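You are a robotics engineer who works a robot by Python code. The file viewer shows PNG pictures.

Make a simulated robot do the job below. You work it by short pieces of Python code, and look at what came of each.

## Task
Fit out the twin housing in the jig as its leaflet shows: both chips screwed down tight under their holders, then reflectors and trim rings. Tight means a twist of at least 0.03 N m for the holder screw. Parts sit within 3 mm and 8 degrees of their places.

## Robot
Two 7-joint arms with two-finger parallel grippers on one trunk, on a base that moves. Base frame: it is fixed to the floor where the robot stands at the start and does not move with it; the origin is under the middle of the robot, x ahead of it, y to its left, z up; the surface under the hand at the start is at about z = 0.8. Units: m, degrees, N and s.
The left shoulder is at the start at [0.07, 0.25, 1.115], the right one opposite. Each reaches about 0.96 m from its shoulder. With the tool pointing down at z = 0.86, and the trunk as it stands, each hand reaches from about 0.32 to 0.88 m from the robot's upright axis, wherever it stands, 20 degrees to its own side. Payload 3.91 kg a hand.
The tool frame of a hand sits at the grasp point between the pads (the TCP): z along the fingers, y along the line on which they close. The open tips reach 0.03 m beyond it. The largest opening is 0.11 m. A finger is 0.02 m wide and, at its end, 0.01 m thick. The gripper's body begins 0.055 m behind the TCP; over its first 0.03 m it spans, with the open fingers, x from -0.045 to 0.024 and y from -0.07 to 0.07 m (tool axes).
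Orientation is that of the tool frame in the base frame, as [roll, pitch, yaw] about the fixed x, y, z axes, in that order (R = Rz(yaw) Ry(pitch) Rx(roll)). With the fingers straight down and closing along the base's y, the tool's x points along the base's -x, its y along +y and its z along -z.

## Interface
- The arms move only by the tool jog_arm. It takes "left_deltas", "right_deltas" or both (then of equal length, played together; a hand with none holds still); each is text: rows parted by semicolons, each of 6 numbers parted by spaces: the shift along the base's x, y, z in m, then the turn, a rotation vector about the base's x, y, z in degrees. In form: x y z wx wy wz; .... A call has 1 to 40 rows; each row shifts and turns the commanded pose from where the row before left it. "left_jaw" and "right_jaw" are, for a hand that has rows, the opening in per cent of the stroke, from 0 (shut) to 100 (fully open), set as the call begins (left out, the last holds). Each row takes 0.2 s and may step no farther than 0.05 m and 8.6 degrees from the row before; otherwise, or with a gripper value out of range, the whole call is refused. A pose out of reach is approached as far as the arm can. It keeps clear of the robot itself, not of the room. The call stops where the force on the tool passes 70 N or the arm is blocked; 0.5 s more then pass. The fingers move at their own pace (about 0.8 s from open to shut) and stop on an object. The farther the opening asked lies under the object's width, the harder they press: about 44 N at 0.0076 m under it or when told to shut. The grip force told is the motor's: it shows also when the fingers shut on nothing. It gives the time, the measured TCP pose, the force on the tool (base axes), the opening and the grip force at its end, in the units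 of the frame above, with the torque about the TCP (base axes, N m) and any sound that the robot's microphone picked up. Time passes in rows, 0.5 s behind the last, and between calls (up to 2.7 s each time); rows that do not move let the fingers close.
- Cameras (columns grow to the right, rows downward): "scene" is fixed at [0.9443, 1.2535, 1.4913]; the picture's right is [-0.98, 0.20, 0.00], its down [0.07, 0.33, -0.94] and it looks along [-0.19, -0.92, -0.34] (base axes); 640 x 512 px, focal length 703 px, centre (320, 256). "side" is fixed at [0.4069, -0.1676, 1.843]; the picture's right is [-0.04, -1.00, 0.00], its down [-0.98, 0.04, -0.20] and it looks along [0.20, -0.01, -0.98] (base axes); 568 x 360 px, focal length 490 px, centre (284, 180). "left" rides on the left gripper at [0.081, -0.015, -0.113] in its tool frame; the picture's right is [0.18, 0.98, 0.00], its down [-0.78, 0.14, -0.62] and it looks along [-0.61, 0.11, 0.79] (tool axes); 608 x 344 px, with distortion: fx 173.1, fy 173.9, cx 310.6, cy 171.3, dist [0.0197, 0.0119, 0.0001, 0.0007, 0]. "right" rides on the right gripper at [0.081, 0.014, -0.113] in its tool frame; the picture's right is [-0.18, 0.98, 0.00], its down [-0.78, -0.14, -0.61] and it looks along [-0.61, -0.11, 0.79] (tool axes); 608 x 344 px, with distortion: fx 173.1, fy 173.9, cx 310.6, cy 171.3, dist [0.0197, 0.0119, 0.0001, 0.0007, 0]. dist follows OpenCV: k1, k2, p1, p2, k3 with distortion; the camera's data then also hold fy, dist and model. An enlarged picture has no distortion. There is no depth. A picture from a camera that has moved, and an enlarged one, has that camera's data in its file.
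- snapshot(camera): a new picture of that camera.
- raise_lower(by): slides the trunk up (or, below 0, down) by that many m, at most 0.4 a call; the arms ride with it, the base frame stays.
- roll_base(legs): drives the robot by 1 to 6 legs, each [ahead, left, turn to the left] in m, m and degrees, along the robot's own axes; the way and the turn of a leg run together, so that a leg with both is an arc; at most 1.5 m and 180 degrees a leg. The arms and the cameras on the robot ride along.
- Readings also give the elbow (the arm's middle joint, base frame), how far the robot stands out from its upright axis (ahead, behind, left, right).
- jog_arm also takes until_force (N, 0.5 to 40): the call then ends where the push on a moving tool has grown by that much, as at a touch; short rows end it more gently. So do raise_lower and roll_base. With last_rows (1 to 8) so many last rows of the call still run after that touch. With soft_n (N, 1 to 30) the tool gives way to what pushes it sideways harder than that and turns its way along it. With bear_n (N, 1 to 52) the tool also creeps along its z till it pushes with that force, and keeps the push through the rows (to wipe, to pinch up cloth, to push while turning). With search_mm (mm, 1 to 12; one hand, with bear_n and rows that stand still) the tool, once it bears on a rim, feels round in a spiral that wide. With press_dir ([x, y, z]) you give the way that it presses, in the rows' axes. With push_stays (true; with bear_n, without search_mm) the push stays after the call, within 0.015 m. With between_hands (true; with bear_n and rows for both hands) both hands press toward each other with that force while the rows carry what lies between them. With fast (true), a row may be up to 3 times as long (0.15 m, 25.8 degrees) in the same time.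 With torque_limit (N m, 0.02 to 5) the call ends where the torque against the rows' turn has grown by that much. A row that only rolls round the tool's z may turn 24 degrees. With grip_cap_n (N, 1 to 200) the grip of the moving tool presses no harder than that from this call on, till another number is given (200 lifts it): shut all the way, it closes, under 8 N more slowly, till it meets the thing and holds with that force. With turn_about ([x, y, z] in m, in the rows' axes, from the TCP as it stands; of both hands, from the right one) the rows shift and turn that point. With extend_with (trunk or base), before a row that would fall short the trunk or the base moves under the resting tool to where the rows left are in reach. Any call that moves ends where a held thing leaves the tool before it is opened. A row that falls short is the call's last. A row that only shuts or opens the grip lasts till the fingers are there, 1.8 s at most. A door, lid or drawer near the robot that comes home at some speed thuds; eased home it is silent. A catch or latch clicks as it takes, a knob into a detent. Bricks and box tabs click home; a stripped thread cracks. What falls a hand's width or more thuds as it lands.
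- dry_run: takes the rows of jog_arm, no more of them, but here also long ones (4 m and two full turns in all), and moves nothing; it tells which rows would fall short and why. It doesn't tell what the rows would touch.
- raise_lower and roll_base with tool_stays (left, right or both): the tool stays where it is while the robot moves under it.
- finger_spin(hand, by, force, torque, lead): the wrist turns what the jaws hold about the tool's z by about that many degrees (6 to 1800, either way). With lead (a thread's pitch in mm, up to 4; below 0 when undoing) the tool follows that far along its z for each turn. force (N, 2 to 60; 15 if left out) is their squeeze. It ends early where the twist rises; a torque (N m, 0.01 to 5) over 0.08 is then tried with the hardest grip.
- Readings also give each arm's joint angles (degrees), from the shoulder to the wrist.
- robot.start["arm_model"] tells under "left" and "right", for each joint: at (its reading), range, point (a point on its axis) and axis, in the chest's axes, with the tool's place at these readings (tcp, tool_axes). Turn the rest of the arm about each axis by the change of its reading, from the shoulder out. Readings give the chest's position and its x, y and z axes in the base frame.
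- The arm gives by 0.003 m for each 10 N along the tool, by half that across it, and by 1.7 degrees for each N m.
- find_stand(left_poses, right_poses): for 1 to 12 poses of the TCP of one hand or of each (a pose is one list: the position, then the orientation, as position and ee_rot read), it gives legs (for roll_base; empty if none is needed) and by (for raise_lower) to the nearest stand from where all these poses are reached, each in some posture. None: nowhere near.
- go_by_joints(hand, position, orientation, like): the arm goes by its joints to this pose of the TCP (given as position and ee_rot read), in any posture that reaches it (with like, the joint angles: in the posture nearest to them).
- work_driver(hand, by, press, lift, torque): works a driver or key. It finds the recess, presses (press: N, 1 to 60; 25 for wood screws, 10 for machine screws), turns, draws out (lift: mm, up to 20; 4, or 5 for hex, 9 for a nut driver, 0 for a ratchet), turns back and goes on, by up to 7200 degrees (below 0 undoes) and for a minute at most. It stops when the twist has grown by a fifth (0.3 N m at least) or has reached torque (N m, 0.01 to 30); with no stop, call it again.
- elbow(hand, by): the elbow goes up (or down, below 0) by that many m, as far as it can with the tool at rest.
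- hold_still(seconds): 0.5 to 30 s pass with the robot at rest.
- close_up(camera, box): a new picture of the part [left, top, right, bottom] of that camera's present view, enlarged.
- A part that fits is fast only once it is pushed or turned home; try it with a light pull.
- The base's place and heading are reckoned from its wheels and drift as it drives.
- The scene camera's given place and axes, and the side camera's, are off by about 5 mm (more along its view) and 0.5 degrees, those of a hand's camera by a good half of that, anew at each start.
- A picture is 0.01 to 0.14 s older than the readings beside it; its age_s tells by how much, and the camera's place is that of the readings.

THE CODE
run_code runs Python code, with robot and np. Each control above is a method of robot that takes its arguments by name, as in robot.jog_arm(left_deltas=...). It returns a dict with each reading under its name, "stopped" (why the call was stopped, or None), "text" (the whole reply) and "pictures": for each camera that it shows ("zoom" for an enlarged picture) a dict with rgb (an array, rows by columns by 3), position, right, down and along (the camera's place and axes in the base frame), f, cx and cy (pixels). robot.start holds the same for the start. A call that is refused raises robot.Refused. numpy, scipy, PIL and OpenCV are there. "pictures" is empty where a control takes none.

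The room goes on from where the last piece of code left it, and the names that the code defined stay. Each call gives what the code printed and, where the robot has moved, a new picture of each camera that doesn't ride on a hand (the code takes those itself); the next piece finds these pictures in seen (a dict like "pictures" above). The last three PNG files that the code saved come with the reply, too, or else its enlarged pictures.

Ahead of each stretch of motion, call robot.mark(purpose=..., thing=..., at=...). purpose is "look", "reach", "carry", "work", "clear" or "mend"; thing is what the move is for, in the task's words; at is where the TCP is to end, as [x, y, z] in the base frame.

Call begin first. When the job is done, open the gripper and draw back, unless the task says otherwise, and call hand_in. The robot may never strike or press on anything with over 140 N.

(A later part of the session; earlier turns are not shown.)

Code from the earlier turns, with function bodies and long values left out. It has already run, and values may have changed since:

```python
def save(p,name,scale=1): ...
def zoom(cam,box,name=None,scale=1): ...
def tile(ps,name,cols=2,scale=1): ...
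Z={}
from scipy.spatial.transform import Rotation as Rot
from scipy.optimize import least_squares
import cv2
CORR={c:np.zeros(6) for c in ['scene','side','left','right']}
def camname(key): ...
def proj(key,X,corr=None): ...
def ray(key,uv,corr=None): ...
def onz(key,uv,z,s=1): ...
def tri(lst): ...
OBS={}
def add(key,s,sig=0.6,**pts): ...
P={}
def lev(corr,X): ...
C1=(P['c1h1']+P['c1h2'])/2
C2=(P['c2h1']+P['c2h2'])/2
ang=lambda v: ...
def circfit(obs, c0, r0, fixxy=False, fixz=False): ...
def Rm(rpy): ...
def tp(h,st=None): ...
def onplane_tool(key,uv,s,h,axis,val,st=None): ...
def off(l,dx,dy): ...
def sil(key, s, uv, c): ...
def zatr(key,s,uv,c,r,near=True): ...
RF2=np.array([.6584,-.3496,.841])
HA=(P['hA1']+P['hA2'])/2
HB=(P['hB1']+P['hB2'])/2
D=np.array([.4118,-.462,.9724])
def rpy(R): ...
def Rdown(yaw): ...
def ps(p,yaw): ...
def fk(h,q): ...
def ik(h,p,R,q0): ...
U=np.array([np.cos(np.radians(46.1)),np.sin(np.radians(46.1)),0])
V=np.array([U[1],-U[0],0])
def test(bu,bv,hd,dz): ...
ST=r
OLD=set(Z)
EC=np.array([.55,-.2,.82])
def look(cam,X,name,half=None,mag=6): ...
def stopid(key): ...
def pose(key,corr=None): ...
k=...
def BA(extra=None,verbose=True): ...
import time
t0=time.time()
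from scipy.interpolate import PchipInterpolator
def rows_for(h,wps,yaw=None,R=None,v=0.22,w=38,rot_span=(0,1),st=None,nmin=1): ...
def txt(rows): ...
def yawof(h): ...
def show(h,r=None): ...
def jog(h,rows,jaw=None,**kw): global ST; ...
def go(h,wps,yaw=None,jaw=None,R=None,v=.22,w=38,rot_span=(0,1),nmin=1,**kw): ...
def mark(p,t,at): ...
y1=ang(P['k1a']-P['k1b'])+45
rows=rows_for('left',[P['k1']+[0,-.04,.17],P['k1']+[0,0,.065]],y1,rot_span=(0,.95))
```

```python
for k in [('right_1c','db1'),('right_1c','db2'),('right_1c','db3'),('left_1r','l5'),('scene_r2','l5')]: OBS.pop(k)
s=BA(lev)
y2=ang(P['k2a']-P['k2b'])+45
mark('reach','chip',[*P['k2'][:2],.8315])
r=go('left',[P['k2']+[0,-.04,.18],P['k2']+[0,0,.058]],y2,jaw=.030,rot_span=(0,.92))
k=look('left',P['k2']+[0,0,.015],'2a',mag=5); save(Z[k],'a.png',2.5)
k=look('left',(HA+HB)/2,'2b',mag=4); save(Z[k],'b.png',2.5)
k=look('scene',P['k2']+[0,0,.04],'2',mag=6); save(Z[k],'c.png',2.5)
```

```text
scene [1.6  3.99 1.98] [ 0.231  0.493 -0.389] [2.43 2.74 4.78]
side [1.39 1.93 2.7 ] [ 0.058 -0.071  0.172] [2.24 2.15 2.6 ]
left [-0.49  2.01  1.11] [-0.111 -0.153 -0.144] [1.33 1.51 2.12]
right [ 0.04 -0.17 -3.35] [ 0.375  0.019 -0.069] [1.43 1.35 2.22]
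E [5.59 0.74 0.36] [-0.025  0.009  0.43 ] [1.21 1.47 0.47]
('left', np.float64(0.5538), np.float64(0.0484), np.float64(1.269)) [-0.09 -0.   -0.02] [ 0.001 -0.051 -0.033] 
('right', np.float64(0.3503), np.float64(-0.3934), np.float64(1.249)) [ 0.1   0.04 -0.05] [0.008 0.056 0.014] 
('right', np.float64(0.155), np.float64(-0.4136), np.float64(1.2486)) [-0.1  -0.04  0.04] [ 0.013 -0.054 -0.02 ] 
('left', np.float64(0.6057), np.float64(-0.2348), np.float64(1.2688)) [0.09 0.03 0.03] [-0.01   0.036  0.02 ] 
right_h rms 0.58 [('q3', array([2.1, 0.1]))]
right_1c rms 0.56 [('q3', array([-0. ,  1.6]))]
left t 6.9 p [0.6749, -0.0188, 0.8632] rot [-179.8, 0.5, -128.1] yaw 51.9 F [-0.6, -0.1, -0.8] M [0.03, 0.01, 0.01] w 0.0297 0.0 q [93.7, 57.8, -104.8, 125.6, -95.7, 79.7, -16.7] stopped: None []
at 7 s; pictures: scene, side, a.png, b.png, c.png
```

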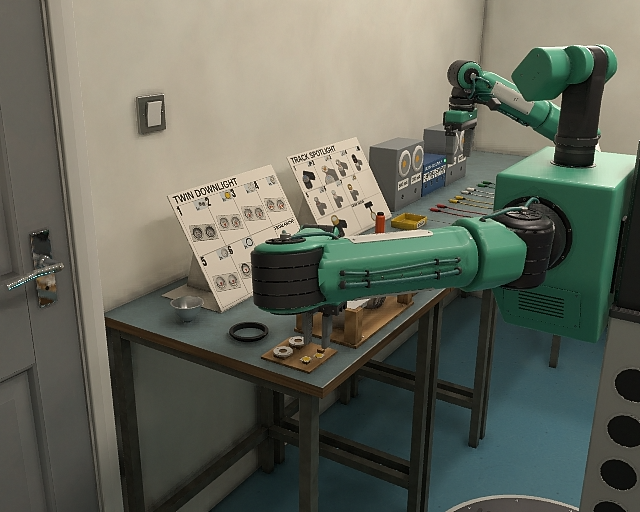

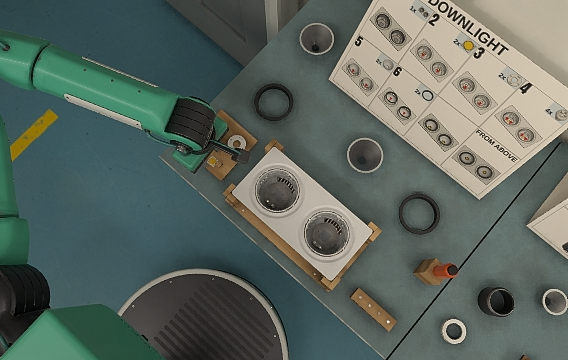

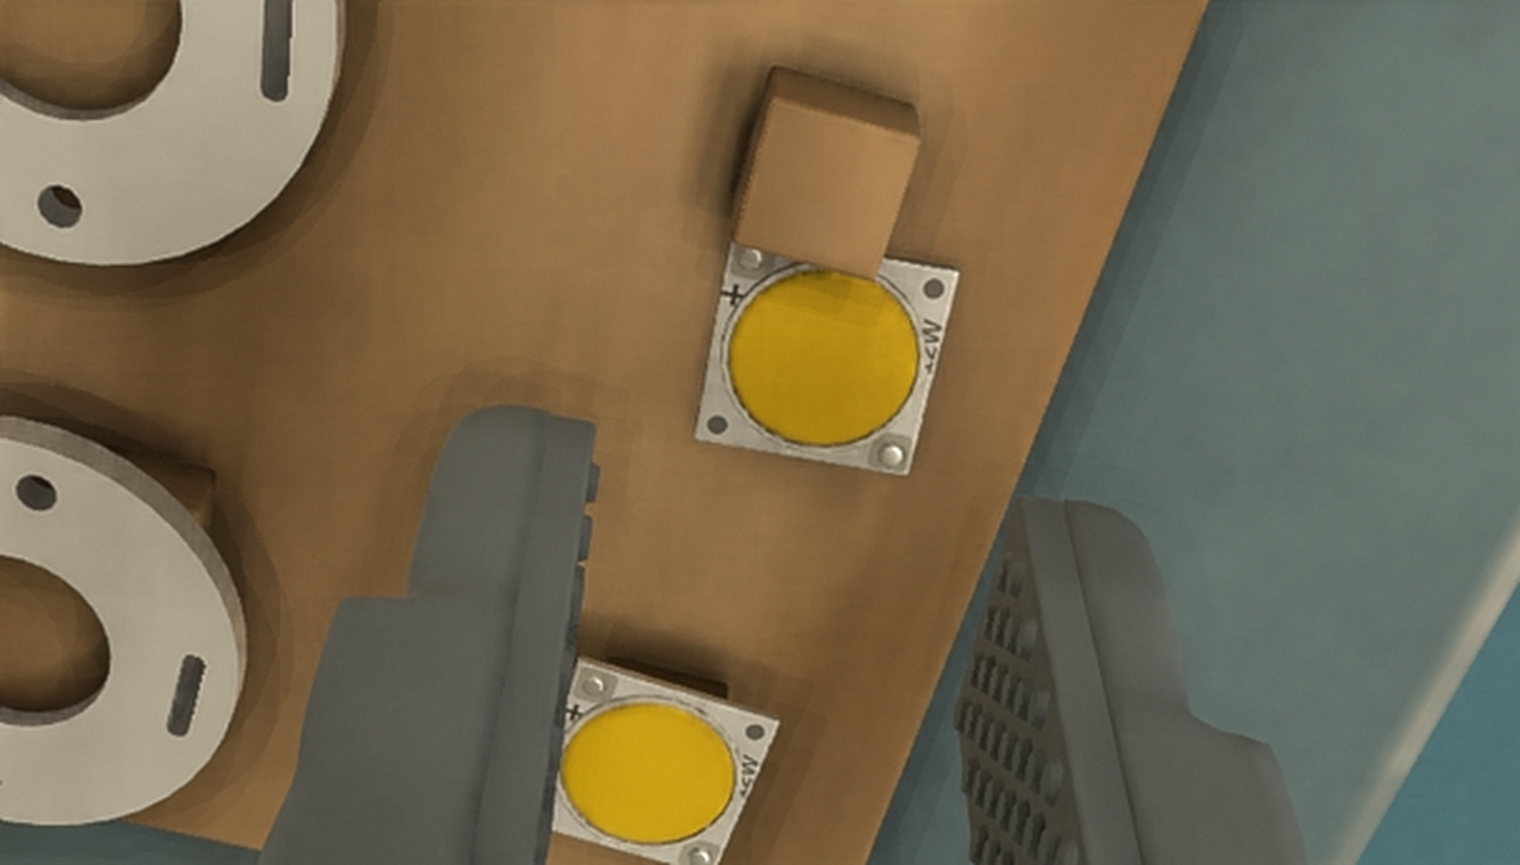

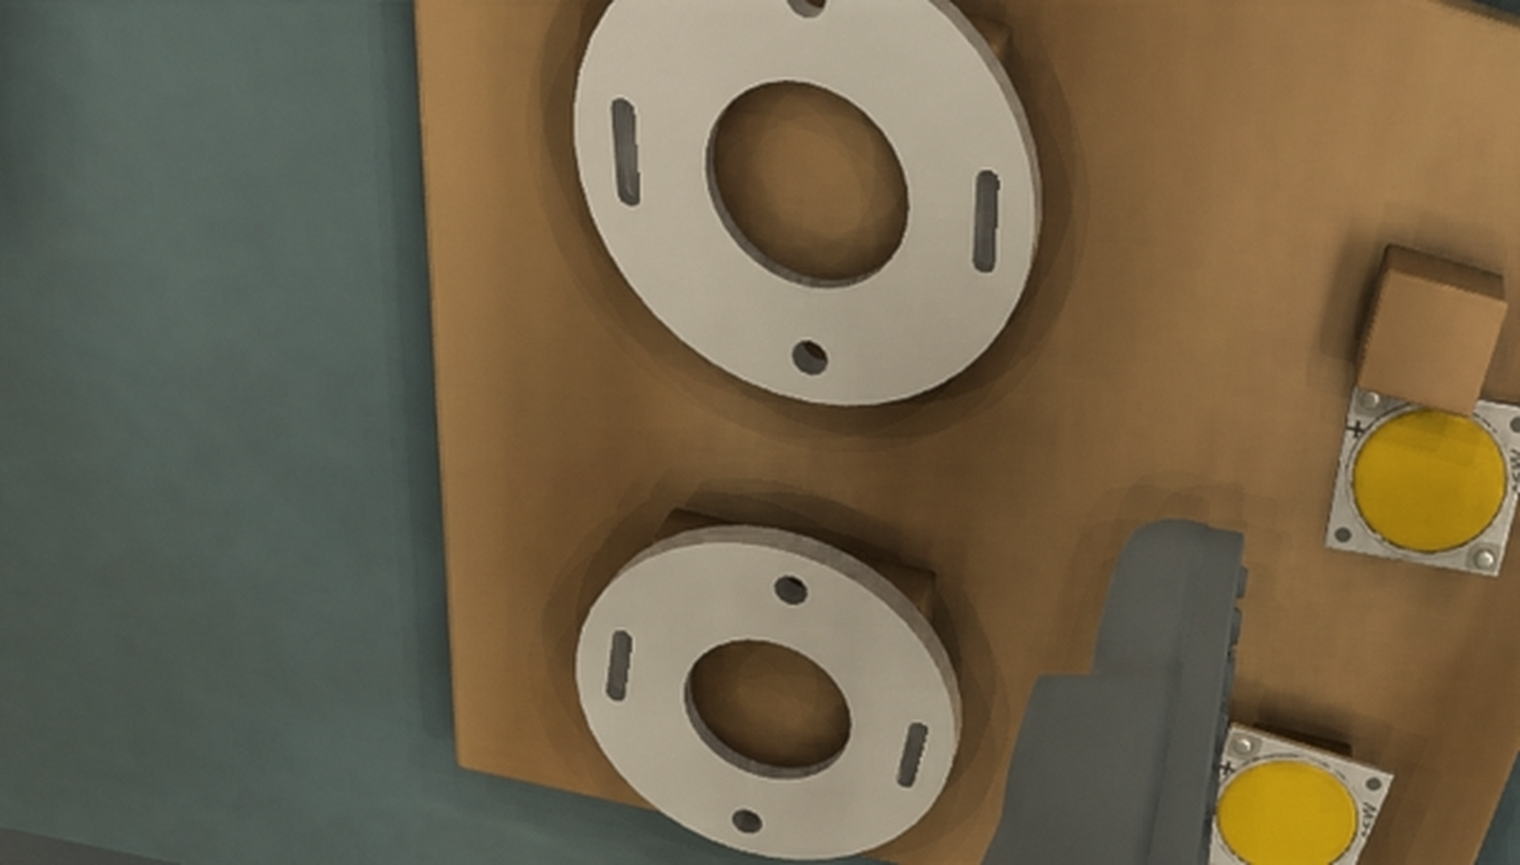

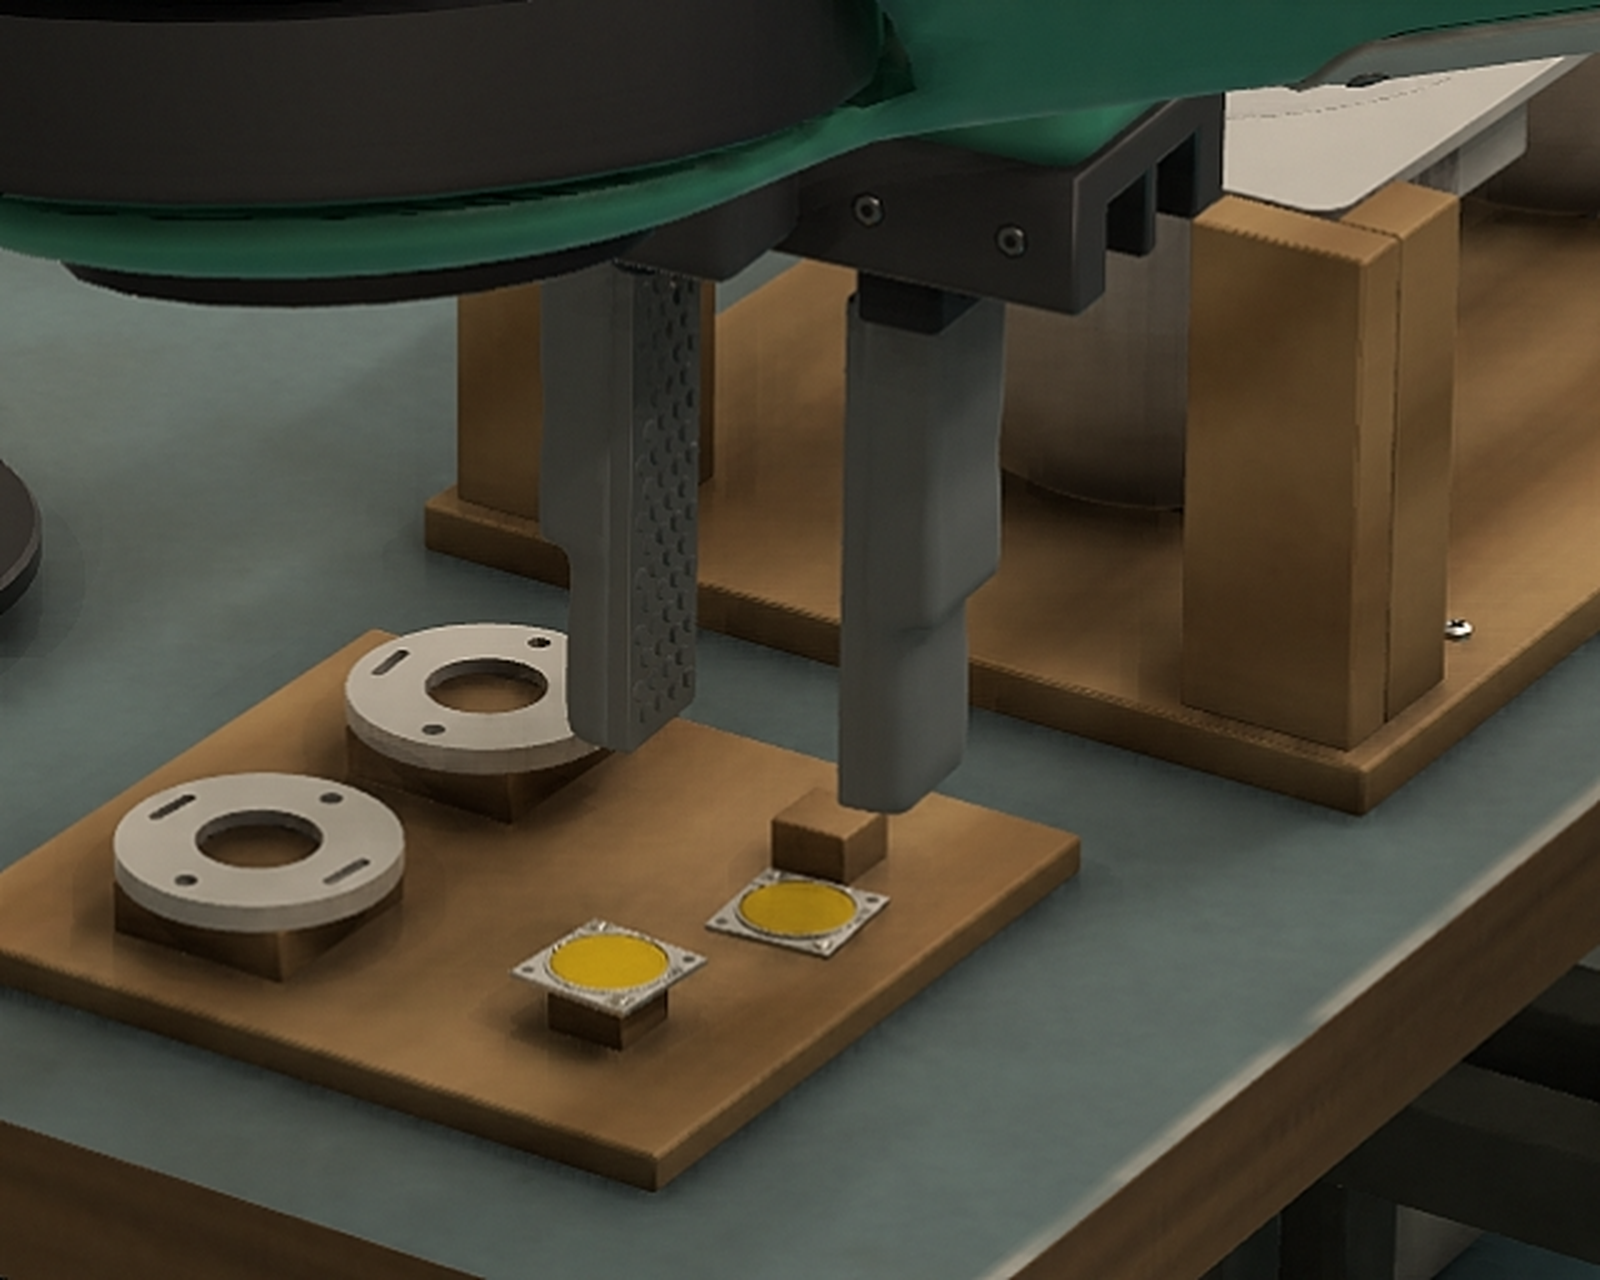

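```python
add('left_2a',2.5,k2a=(717,425),k2b=(934,289),k1b=(755,732),hB1=(60,206),hA2=(36,492),k2=(824,358),k1=(648,772),pa=(734,242),pb=(771,101),pc=(920,138),pd=(876,279))
add('left_2b',2.5,hB1=(810,357),hA2=(791,590),hA1=(747,821),k2a=(1342,535),k1b=(1374,784),tT=(458,765))
Z['scene_2']['st']={a:ST[a] for a in ST if a.startswith('left')}
Z['left_f']['st']={a:robot.start[a] for a in ST if a.startswith('left')}
Z['scene_g']['st']=Z['left_f']['st']
TL=[]
def tline(key,s,h,uvs,pt,dr,sig=.0002):
    for uv in uvs: TL.append((key,np.array(uv)/s,h,np.array(pt,float),np.array(dr,float),sig))
def tres(corr):
    r=[]
    for key,uv,h,pt,dr,sig in TL:
        t,d=ray(key,uv,corr)
        if camname(key)==h:   # use nominal mount, free of reading noise
            c=corr[h]; p=Z[key]; R0,t0=MOUNT[h]; d=R0@cv2.Rodrigues(c[3:].copy())[0]@(pose(key,corr)[1].T@d); t=t0+R0@c[:3]
        else:
            p,R=tp(h,Z[key]['st']); t=R.T@(t-p); d=R.T@d
        n=np.cross(d,dr); n/=np.linalg.norm(n); r.append((t-pt)@n/sig)
    return np.array(r)
MOUNT={}
for h,ks in (('left',['left_2a','left_1t']),('right',['right_1c'])):
    l=[]
    for k in ks:
        p,R=tp(h,Z[k]['st']); pose(k); l.append((R.T@Z[k]['_R'],R.T@(Z[k]['position']-p))); print(h,l[-1][1]*1000,Rot.from_matrix(l[-1][0]).as_euler('xyz',degrees=True))
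    MOUNT[h]=(Rot.from_matrix([a for a,_ in l]).mean().as_matrix(),np.mean([b for _,b in l],0))
w=.0297/2+.0003
tline('left_2a',2.5,'left',[(594,440),(560,720),(546,860)],(.01,-w,0),(0,0,1))
tline('left_2a',2.5,'left',[(1020,500),(1100,860)],(.01,w,0),(0,0,1))
tline('left_2a',2.5,'left',[(570,418),(1045,498)],(.0097,0,.0297),(0,1,0))
tline('left_f',2.5,'left',[(1010,168),(680,685)],(.01,-.0553,0),(0,0,1))
tline('left_f',2.5,'left',[(1016,200),(1019,330)],(0,-.0553,.03),(1,0,0))
tline('scene_2',2.5,'left',[(633,280),(631,735)],(-.01,-w,0),(0,0,1),.0003)
tline('scene_2',2.5,'left',[(701,285),(694,690)],(.01,-w,0),(0,0,1),.0003)
tline('scene_2',2.5,'left',[(640,743),(688,708)],(0,-w,.03),(1,0,0),.0003)
tline('scene_2',2.5,'left',[(845,400),(838,795)],(-.01,w,0),(0,0,1),.0003)
tline('scene_2',2.5,'left',[(850,806)],(-.0097,0,.0297),(0,1,0),.0003)
print(tres(CORR).round(1))
ex=lambda c,X:np.r_[lev(c,X),tres(c)]
s=BA(ex); print(tres(CORR).round(1))
for n in ['k1','k2','k2a','k2b','k1a','hA1','c1h1','tL','pa']: print(n,P[n],BA.sd[n])
print(ang(P['k2a']-P['k2b'])+45)
```

```text
Traceback (most recent call last):
  File "code19", line 5, in <module>
    Z['left_f']['st']={a:robot.start[a] for a in ST if a.startswith('left')}
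                         ~~~~~~~~~~~^^^
KeyError: "left joints allow a turn about the tool's z of"
at 7 s; pictures: none, as the robot has not moved
```

```python
print(r['text'])
Z['left_f']['st']={a:robot.start[a] for a in robot.start if a.startswith('left')}
Z['scene_g']['st']=Z['left_f']['st']
TL=[]
def tline(key,s,h,uvs,pt,dr,sig=.0002):
    for uv in uvs: TL.append((key,np.array(uv)/s,h,np.array(pt,float),np.array(dr,float),sig))
def tray_(key,uv,h,corr=None):
    corr=corr or CORR
    t,d=ray(key,uv,corr)
    if camname(key)==h:
        c=corr[h]; R0,t0=MOUNT[h]; d=R0@cv2.Rodrigues(c[3:].copy())[0]@(pose(key,corr)[1].T@d); t=t0+R0@c[:3]
    else:
        p,R=tp(h,Z[key]['st']); t=R.T@(t-p); d=R.T@d
    return t,d
def tres(corr):
    r=[]
    for key,uv,h,pt,dr,sig in TL:
        t,d=tray_(key,uv,h,corr)
        n=np.cross(d,dr); n/=np.linalg.norm(n); r.append((t-pt)@n/sig)
    return np.array(r)
MOUNT={}
for h,ks in (('left',['left_2a','left_1t','left_f']),('right',['right_1c'])):
    l=[]
    for k in ks:
        p,R=tp(h,Z[k]['st']); pose(k); l.append((R.T@Z[k]['_R'],R.T@(Z[k]['position']-p))); print(h,l[-1][1]*1000,Rot.from_matrix(l[-1][0]).as_euler('xyz',degrees=True))
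    MOUNT[h]=(Rot.from_matrix([a for a,_ in l]).mean().as_matrix(),np.mean([b for _,b in l],0))
w=.0297/2+.0003
tline('left_2a',2.5,'left',[(594,440),(560,720),(546,860)],(.01,-w,0),(0,0,1))
tline('left_2a',2.5,'left',[(1020,500),(1100,860)],(.01,w,0),(0,0,1))
tline('left_2a',2.5,'left',[(570,418),(1045,498)],(.0097,0,.0297),(0,1,0))
tline('left_f',2.5,'left',[(1010,168),(680,685)],(.01,-.0553,0),(0,0,1))
tline('left_f',2.5,'left',[(1016,200),(1019,330)],(0,-.0553,.03),(1,0,0))
tline('scene_2',2.5,'left',[(633,280),(631,735)],(-.01,-w,0),(0,0,1),.0003)
tline('scene_2',2.5,'left',[(701,285),(694,690)],(.01,-w,0),(0,0,1),.0003)
tline('scene_2',2.5,'left',[(640,743),(688,708)],(0,-w,.03),(1,0,0),.0003)
tline('scene_2',2.5,'left',[(845,400),(838,795)],(-.01,w,0),(0,0,1),.0003)
tline('scene_2',2.5,'left',[(850,806)],(-.0097,0,.0297),(0,1,0),.0003)
print(tres(CORR).round(1))
ex=lambda c,X:np.r_[lev(c,X),tres(c)]
s=BA(ex); print(tres(CORR).round(1))
for n in ['k1','k2','k2a','k2b','k1a','hA1','c1h1','tL','pa']: print(n,P[n],BA.sd[n])
print(ang(P['k2a']-P['k2b'])+45)
```

```text
time_s: 6.9
left_position: [0.6749, -0.0188, 0.8632]
left_ee_rot: [-179.8, 0.5, -128.1]
left_force: [-0.6, -0.1, -0.8]
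left_moment: [0.03, 0.01, 0.01]
left_grip_width: 0.0297
left_grasp_force: 0.0
left_joint angles: [93.7, 57.8, -104.8, 125.6, -95.7, 79.7, -16.7]
left_elbow: [0.7873, 0.3306, 1.1248]
right_position: [0.2048, -0.4779, 1.1361]
right_ee_rot: [180.0, 0.0, 136.7]
right_force: [-0.1, -0.6, -0.4]
right_moment: [0.0, -0.02, 0.0]
right_grip_width: 0.1101
right_grasp_force: 0.0
right_joint angles: [111.7, 74.8, -79.5, 115.5, -69.9, 115.3, -134.3]
right_elbow: [-0.1251, -0.4699, 1.1655]
left joints allow a turn about the tool's z of: [150.0, -190.0]
trunk travel left (down, up): [-0.55, 0.39]
robot x, y, heading: [0.1695, 0.1126, -43.4]
stands out: [0.515, 0.29, 0.652, 0.707]
chest position: [0.1735, 0.1114, 1.115]
chest axes: [[0.7257, -0.688, -0.003], [0.688, 0.7257, 0.0005], [0.0019, -0.0024, 1.0]]
left [  81.6218  -13.686  -111.6694] [-37.9342   0.1059  79.8626]
left [  81.2785  -14.6107 -111.4686] [-38.0314  -0.0659  79.8035]
left [  82.195   -14.2102 -111.707 ] [-37.9899  -0.0714  79.726 ]
right [  80.5866   14.8263 -112.3743] [-37.9725   0.0532 100.3507]
[ 7.6  8.8 10.   8.1 10.9  3.4  3.8 12.6 12.8 10.6 10.3 13.5 12.  13.2 13.8  1.4  3.4  8.4  8.2 16.9]
scene [ 3.78 -0.19 12.49] [ 0.225  0.513 -0.497] [2.14 1.97 2.66]
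side [1.33 1.56 4.18] [-0.06  -0.044  0.148] [2.17 1.99 1.44]
left [-2.26  1.94 -1.54] [ 0.029 -0.106 -0.172] [0.24 0.28 0.41]
right [ 0.7   0.39 -5.4 ] [ 0.421  0.051 -0.093] [1.07 1.14 1.1 ]
E [4.85 1.27 0.35] [-0.015  0.012  0.43 ] [0.6  0.61 0.44]
('left', np.float64(0.5538), np.float64(0.0484), np.float64(1.269)) [-0.07 -0.03 -0.02] [ 0.009 -0.055 -0.01 ] 
('right', np.float64(0.3503), np.float64(-0.3934), np.float64(1.249)) [ 0.11  0.07 -0.03] [-0.002  0.053  0.017] 
('right', np.float64(0.155), np.float64(-0.4136), np.float64(1.2486)) [-0.1  -0.07  0.02] [ 0.025 -0.047 -0.025] 
('left', np.float64(0.6057), np.float64(-0.2348), np.float64(1.2688)) [ 0.11 -0.04 -0.02] [0.028 0.017 0.023] 
('left', np.float64(0.6344), np.float64(-0.092), np.float64(0.9742)) [-0.24 -0.   -0.28] [-0.007 -0.043 -0.047] 
side_tray rms 0.44 [('pb', array([-1.3, -1. ]))]
right_h rms 0.6 [('q3', array([2.2, 0.2]))]
right_1c rms 0.57 [('q3', array([0. , 1.7]))]
[-2.3 -1.   0.3  2.6  5.3 -0.   0.2 -0.1  0.6 -1.5 -1.6  1.  -0.9  0.9  1.1 -3.  -0.9 -3.4 -4.  -2.7]
k1 [0.7002 0.0035 0.8159] [0.2224 0.3265 0.3881]
k2 [ 0.6692 -0.0219  0.8081] [0.2049 0.2953 0.3984]
k2a [ 0.6802 -0.0206  0.8077] [0.2039 0.2948 0.3948]
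k2b [ 0.6586 -0.0231  0.8078] [0.2035 0.2938 0.4017]
k1a [0.7111 0.0032 0.8158] [0.236  0.3237 0.3991]
hA1 [ 0.7531 -0.0253  0.8182] [0.2495 0.3288 0.3836]
c1h1 [ 0.5962 -0.1493  0.8276] [0.3073 0.3465 0.6751]
tL [0.7005 0.0397 0.8061] [0.2716 0.3667 0.4015]
pa [ 0.6698 -0.0365  0.8142] [0.2036 0.2896 0.4028]
51.585482103491806
at 7 s; pictures: none, as the robot has not moved
```

```python
def totool(key,X,h):
    t,R=pose(key); xc=R.T@(np.array(X)-t); c=CORR[h]; R0,t0=MOUNT[h]
    return t0+R0@c[:3]+R0@cv2.Rodrigues(c[3:].copy())[0]@xc
K2=(P['k2a']+P['k2b'])/2
p,R=tp('left'); kt=totool('left_2a',K2,'left'); print(kt*1000, (R.T@(K2-p))*1000)
y2=ang(P['k2a']-P['k2b'])+45
ud=np.array([np.cos(np.radians(y2)),np.sin(np.radians(y2)),0])
tg=p+R@kt+0.0005*ud; tg[2]+=-0.0015+0.03; print(tg)
def descend_rows(h,tg,R=None,yaw=None,slow_from=.003,over=.004,step=.0005,fast=.005):
    p0,R0=tp(h); Rt=R if R is not None else (Rdown(yaw) if yaw is not None else R0)
    rv=Rot.from_matrix(Rt@R0.T).as_rotvec(degrees=True)
    dz=p0[2]-tg[2]-slow_from; zs=[]; rem=dz
    while rem>1e-5:
        s_=min(fast,max(step*1.5,rem*0.5),rem); zs.append(s_); rem-=s_
    m=max(1,min(len(zs),int(np.ceil(len(zs)*.5))))
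    if not zs: zs=[0.]
    zs+= [step]*int(round((slow_from+min(dz,0)+over)/step))
    rows=np.zeros((len(zs),6)); rows[:,2]=-np.array(zs); rows[:m,:2]=(tg-p0)[:2]/m; rows[:m,3:]=rv/m
    return rows
rows=descend_rows('left',tg,yaw=y2,over=.006); print(len(rows))
mark('reach','chip',tg)
r=jog('left',rows,until_force=2.5); print(r['text'][-400:])
k=look('left',K2,'3a',mag=6); save(Z[k],'a.png',2.5)
k=look('scene',K2+[0,0,.02],'3',mag=6); save(Z[k],'b.png',2.5)
```

```text
[ 6.0903  2.4168 55.6277] [ 6.2813  2.6825 55.4121]
[ 0.67   -0.0214  0.836 ]
26
left t 10.7 p [0.6682, -0.0224, 0.836] rot [179.7, -0.2, -128.7] yaw 51.3 F [0.1, 0.1, 0.2] M [0.0, -0.02, -0.01] w 0.0297 0.1 q [90.6, 56.7, -106.4, 124.8, -98.9, 76.6, -16.1] stopped: stopped in row 16 (left hand): the force on the tool changed by as much as was asked; the commanded pose now lies on the row's line, as far along as the tool got []
wn, up): [-0.554, 0.386]
robot x, y, heading: [0.1695, 0.1126, -43.4]
stands out: [0.513, 0.29, 0.648, 0.707]
chest position: [0.1747, 0.1122, 1.1181]
chest axes: [[0.7257, -0.688, -0.003], [0.688, 0.7257, 0.0005], [0.0018, -0.0024, 1.0]]
stopped in row 16 (left hand): the force on the tool changed by as much as was asked; the commanded pose now lies on the row's line, as far along as the tool got
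at 11 s; pictures: scene, side, a.png, b.png
```

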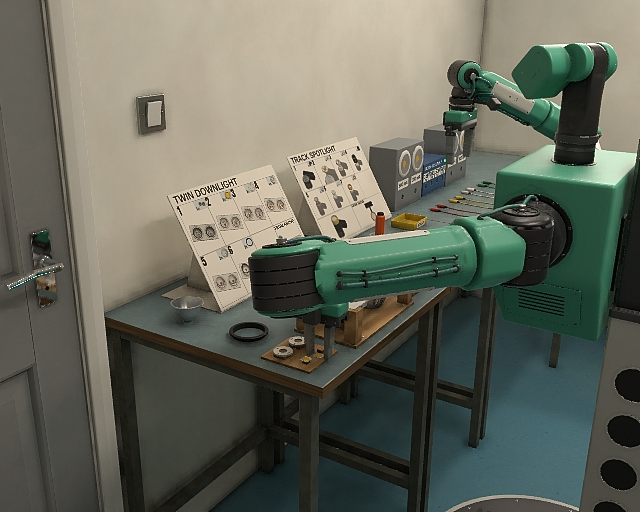

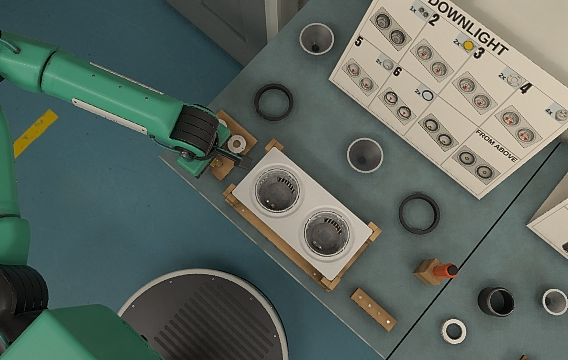

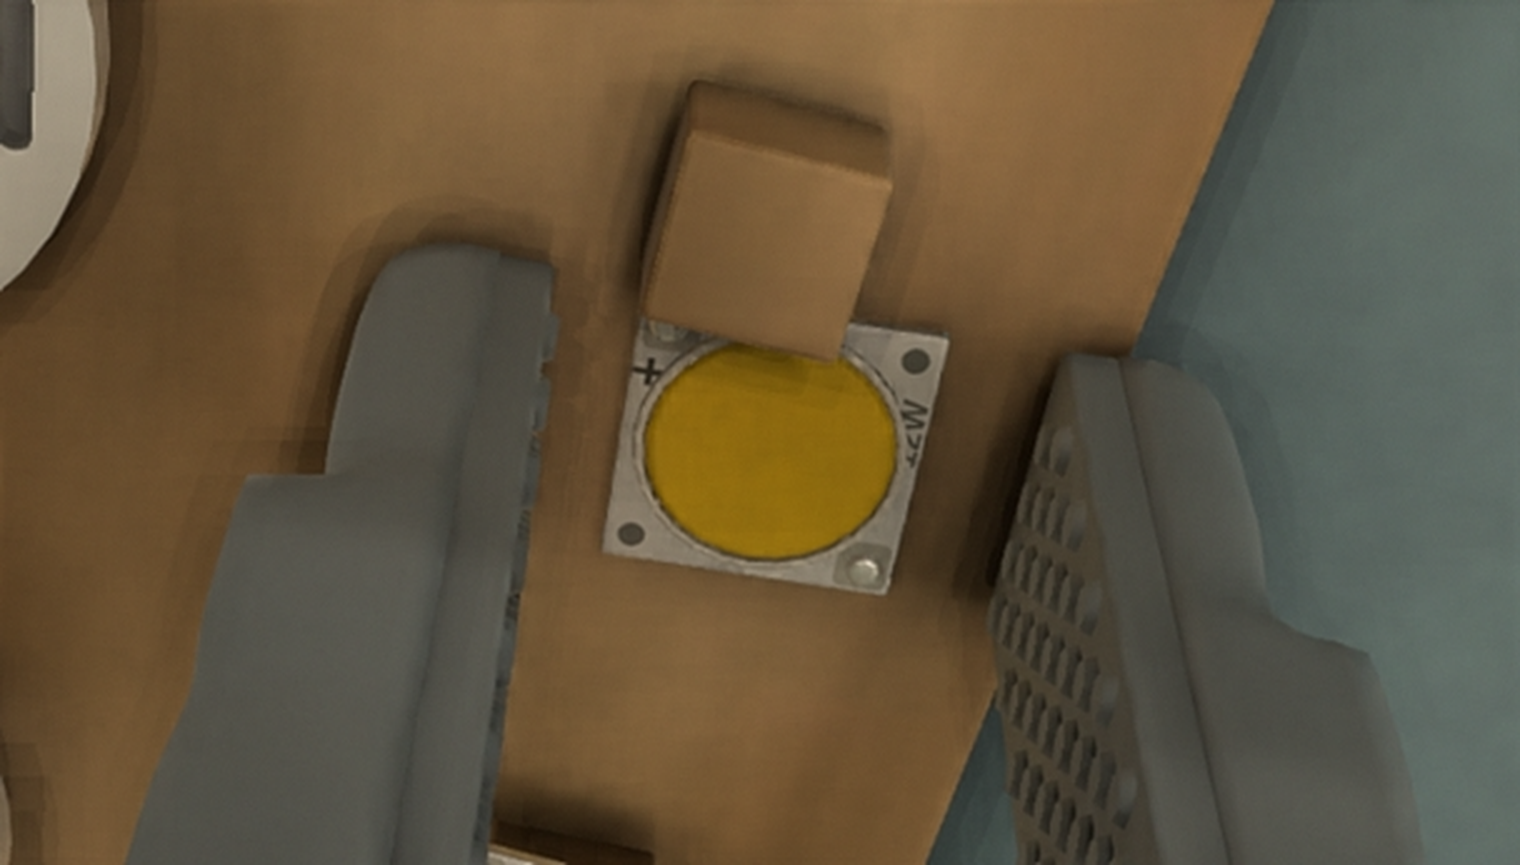

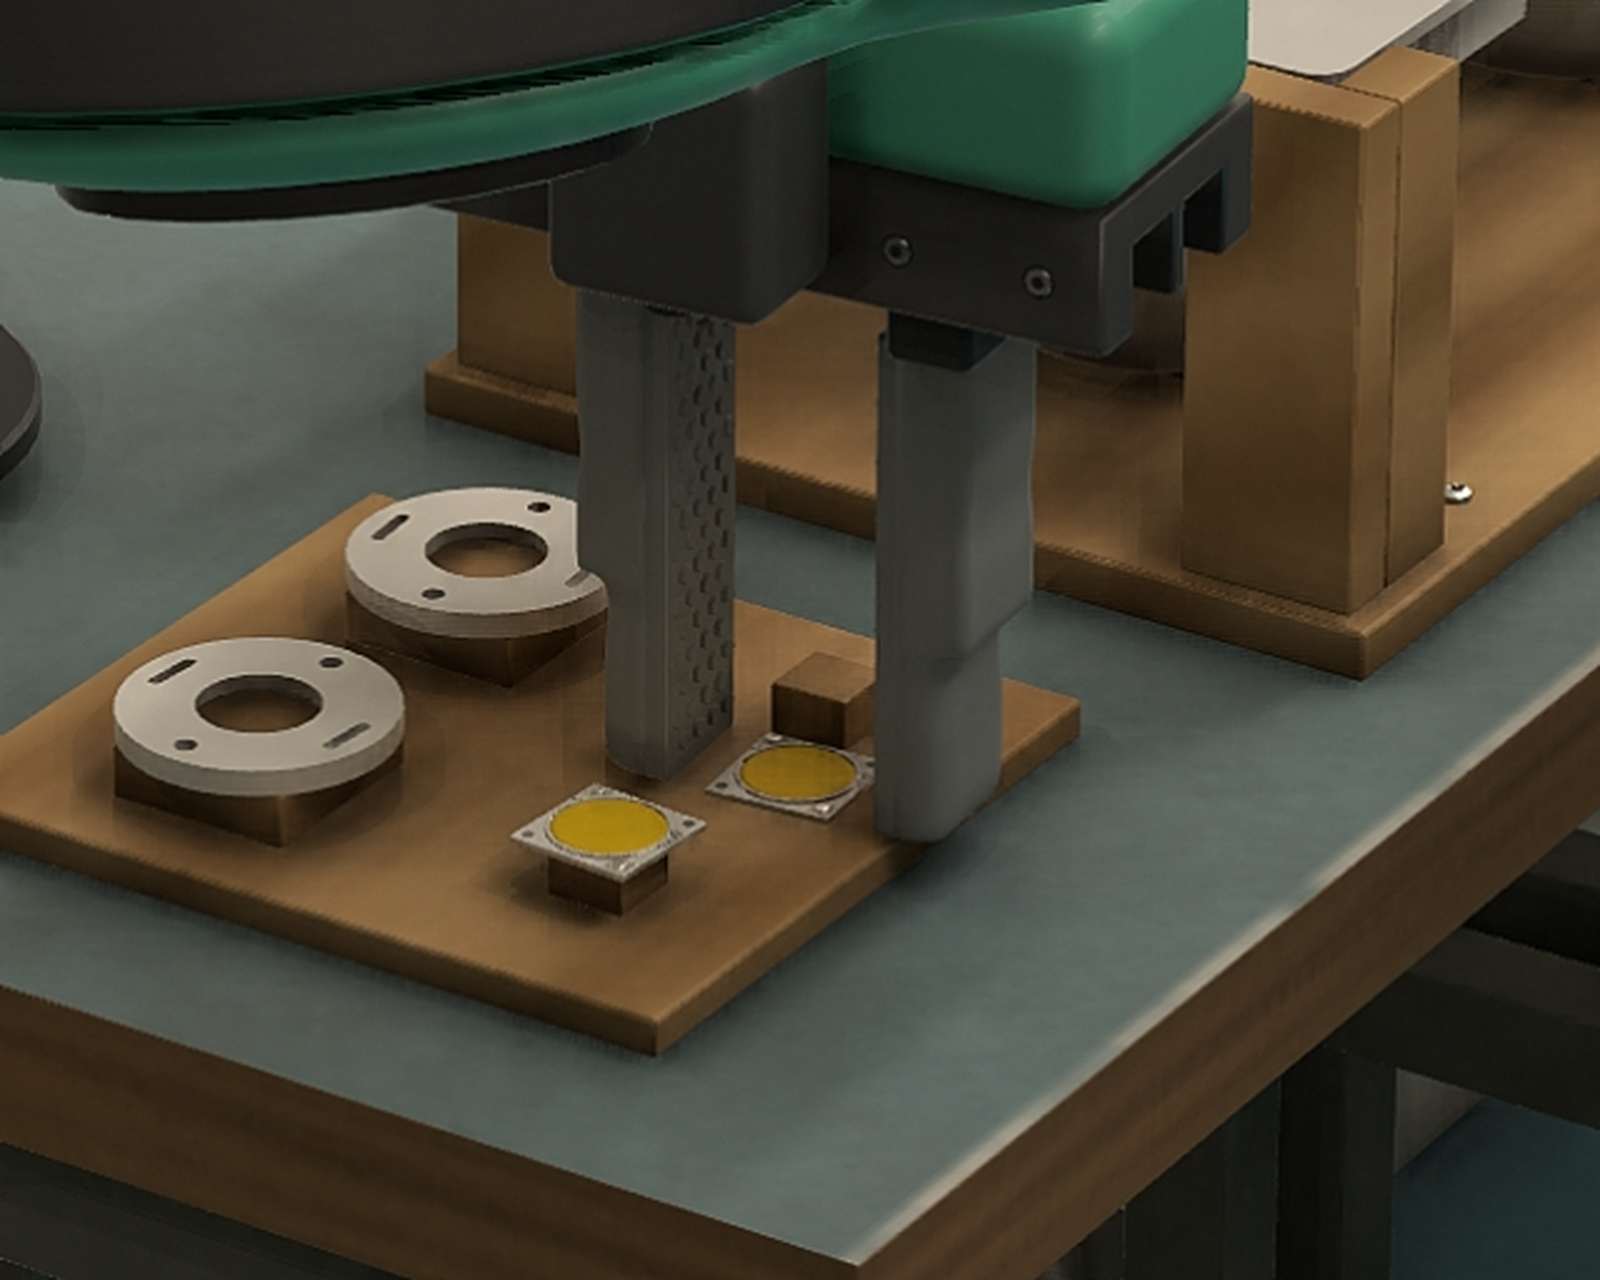

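```python
add('left_3a',2.5,k2a=(631,534),k2b=(916,361),pa=(645,317),pb=(690,130),pc=(892,182),pd=(837,361),k2=(770,449))
src=BA.__code__
import inspect
NOISEP=[.0004]*3+[.0012]*3
def BA(extra=None,verbose=True):
    cnt={}
    for (k,n) in OBS: cnt.setdefault(n,[]).append(k)
    names=[n for n in cnt if len(set(stopid(k) for k in cnt[n]))>1]
    for (k,n) in OBS:
        if camname(k) in('left','right') and stopid(k) not in CORR: CORR[stopid(k)]=np.zeros(6)
    cams=list(CORR); nc=6*len(cams)
    x0=np.concatenate([CORR[c] for c in cams]+[tri([(k,OBS[(k,n)][0]) for k in cnt[n]]) for n in names])
    bykey={}
    for (k,n),(uv,s) in OBS.items():
        if n in names: bykey.setdefault(k,[]).append((names.index(n),uv,s))
    pk={k:([i for i,_,_ in l],np.array([u for _,u,_ in l]),np.array([s for _,_,s in l])[:,None]) for k,l in bykey.items()}
    pri=np.concatenate([np.array([.003,.003,.008,.005,.005,.005])*(1 if c in('scene','side') else .55) if c in('scene','side','left','right') else np.array([.008,.008,.0007,.001,.001,.015]) if c=='E' else np.array(NOISEP) for c in cams])
    def unpack(x): return {c:x[6*i:6*i+6] for i,c in enumerate(cams)}, x[nc:].reshape(-1,3)
    def res(x):
        corr,X=unpack(x); r=[((proj(k,X[i],corr)-u)/s).ravel() for k,(i,u,s) in pk.items()]
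        r.append(x[:nc]/pri)
        if extra: r.append(extra(corr,dict(zip(names,X))))
        return np.concatenate(r)
    s=least_squares(res,x0,x_scale=0.001,loss='soft_l1',f_scale=2,max_nfev=12)
    corr,X=unpack(s.x); CORR.update({c:corr[c].copy() for c in cams}); P.update(dict(zip(names,X)))
    if verbose:
        for i,c in enumerate(cams):
            if i<5 or i>=len(cams)-3: print(c if i<5 else c[0],(CORR[c][:3]*1000).round(2),np.degrees(CORR[c][3:]).round(3))
        for k,l in bykey.items():
            e=proj(k,X[pk[k][0]])-pk[k][1]; b=[(names[l[j][0]],e[j].round(1)) for j in range(len(l)) if np.abs(e[j]).max()>2.5*l[j][2]]
            if b: print(k,'rms',np.sqrt((e**2).mean()).round(2),b)
    return s
s=BA(ex)
for n in ['k2a','k2b','pa','pd','tL','tT']: print(n,P[n],totool('left_3a',P[n],'left')*1000)
```

```text
scene [ 2.55  0.92 12.56] [ 0.244  0.563 -0.436]
side [1.19 1.76 4.42] [-0.06  -0.027  0.216]
left [-2.32  1.71 -0.9 ] [ 0.016 -0.124 -0.108]
right [ 0.81  0.07 -5.59] [ 0.471  0.007 -0.045]
E [5.02 2.09 0.44] [-0.032  0.016  0.427]
left [ 0.33 -0.2  -0.12] [0.074 0.043 0.031]
left [-0.22  0.28 -0.32] [-0.043 -0.016 -0.07 ]
left [-0.34 -0.54 -0.21] [ 0.025 -0.021 -0.007]
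k2a [ 0.6805 -0.0199  0.8069] [-8.019  -8.3578 29.6365]
k2b [ 0.6589 -0.0224  0.807 ] [ 7.3827  6.9622 29.6359]
pa [ 0.6701 -0.0358  0.8136] [ 10.8332 -10.1538  23.008 ]
pd [ 0.6617 -0.0281  0.8138] [10.0528  1.2519 22.8535]
tL [0.7009 0.0403 0.8054] [-67.8841  13.2835  31.0167]
tT [ 0.7875 -0.0414  0.8051] [ -57.9854 -105.3584   31.1299]
at 11 s; pictures: none, as the robot has not moved
```

```python
p,R=tp('left'); d=R@np.array([-.0006,-.0006,0]); d[2]=0
rows=np.zeros((6,6)); rows[0,:3]=d
r=jog('left',rows,jaw=0,grip_cap_n=15)
k=look('left',K2,'4a',mag=6); save(Z[k],'a.png',2.5)
```

```text
left t 12.8 p [0.6712, -0.0217, 0.8369] rot [179.8, -0.3, -128.7] yaw 51.3 F [0.8, 0.8, 1.1] M [0.03, -0.04, 0.05] w 0.0179 12.6 q [90.5, 56.8, -106.3, 124.5, -98.8, 76.5, -16.5] stopped: None []
at 13 s; pictures: scene, side, a.png
```

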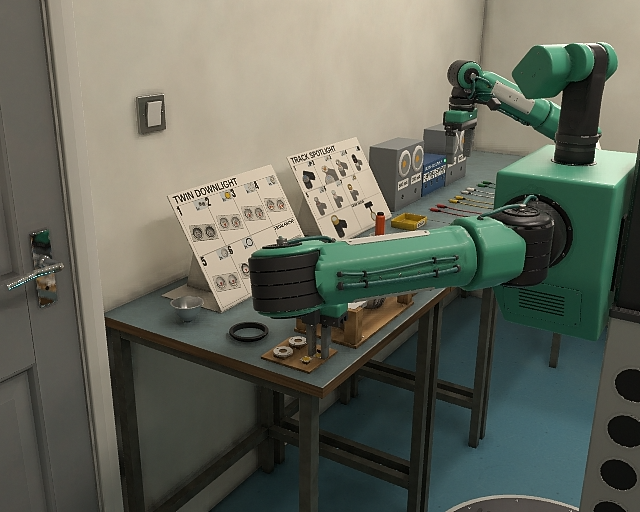

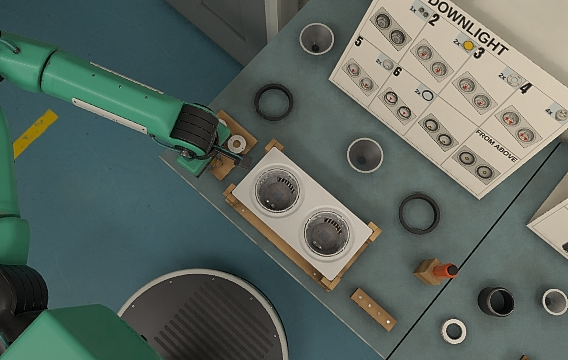

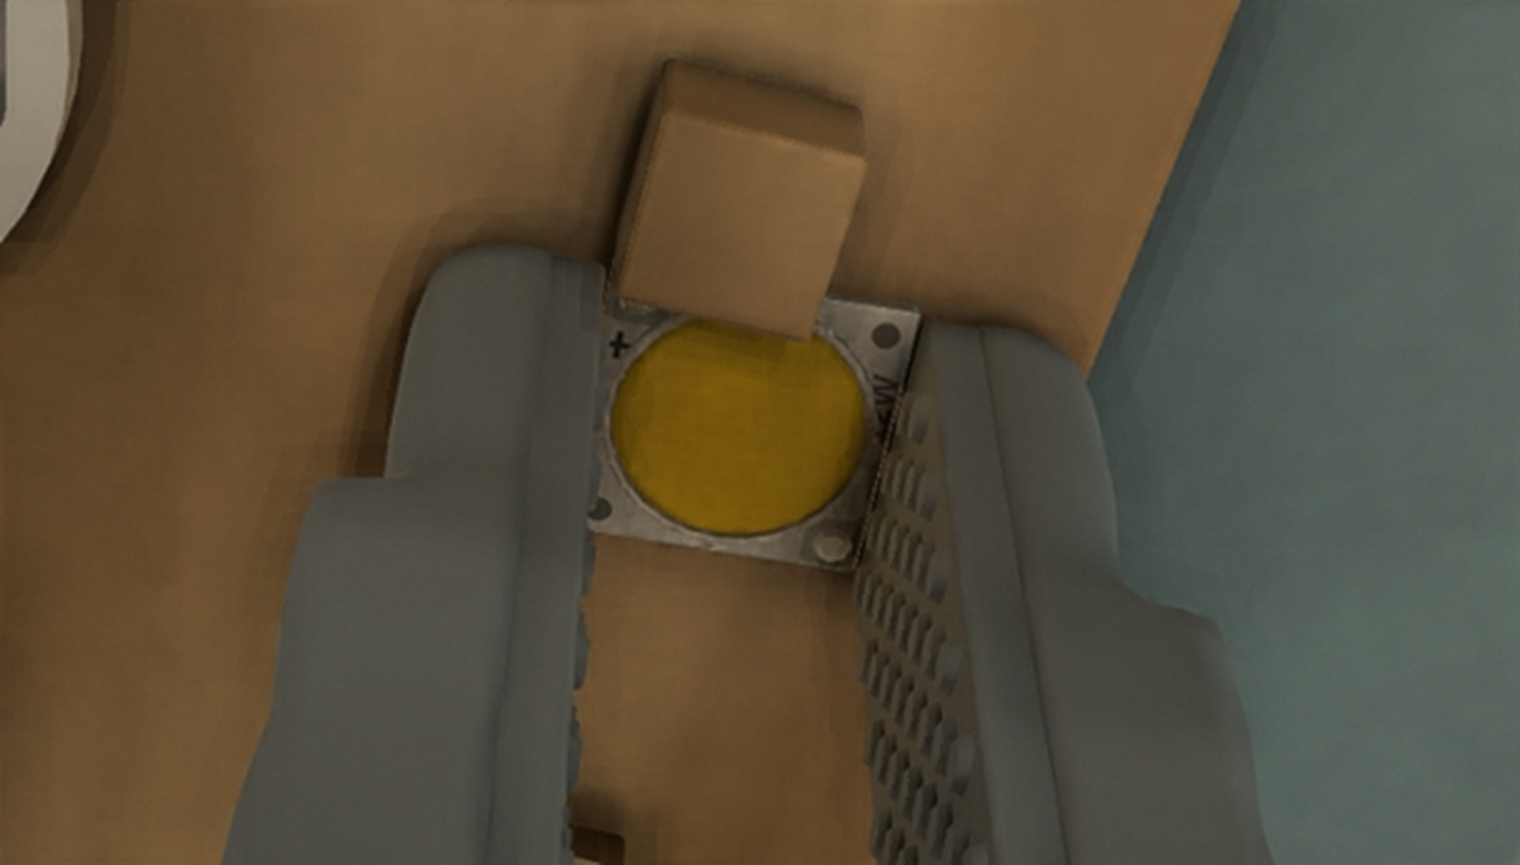

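```python
def upd():
    global C1,C2,U,V,YAW,HA,HB
    zf=P['c1h1'][2]
    if not any(n=='c2h2' and k!='side_c2' for k,n in OBS): P['c2h2']=onz('side_c2',(899,687),P['c2h1'][2],3)
    C1=(P['c1h1']+P['c1h2'])/2; C2=(P['c2h1']+P['c2h2'])/2; YAW=ang(C1-C2)
    U=np.array([np.cos(np.radians(YAW)),np.sin(np.radians(YAW)),0]);V=np.array([U[1],-U[0],0])
    HA=(P['hA1']+P['hA2'])/2;HB=(P['hB1']+P['hB2'])/2
    print('C1',C1,'C2',C2,'yaw',YAW)
upd()
p,R=tp('left'); up=lambda z:np.array([0,0,z])
mark('carry','chip',C2+up(.03))
r=go('left',[p+up(.04),p+up(.10)-.035*U,C1+up(.13),C2+up(.122)+.02*U,C2+up(.094)],YAW,v=.2,rot_span=(.15,.9))
k=look('left',C2+up(.02),'5a',mag=4); save(Z[k],'a.png',2.5)
k=look('left',C1+up(.05),'5b',mag=3); save(Z[k],'b.png',2.5)
```

```text
C1 [ 0.5857 -0.1598  0.827 ] C2 [ 0.497  -0.2529  0.8269] yaw 46.38601631427042
left t 14.4 p [0.6495, -0.042, 0.9319] rot [179.9, -0.4, -129.3] yaw 50.7 F [-0.6, 0.2, -0.6] M [-0.03, -0.02, 0.01] w 0.0015 0.0 q [99.2, 53.5, -99.4, 126.4, -86.7, 84.8, -13.6] stopped: stopped in row 6 (left hand): the held thing left the tool; the commanded pose is now the measured one []
at 14 s; pictures: scene, side, a.png, b.png
```

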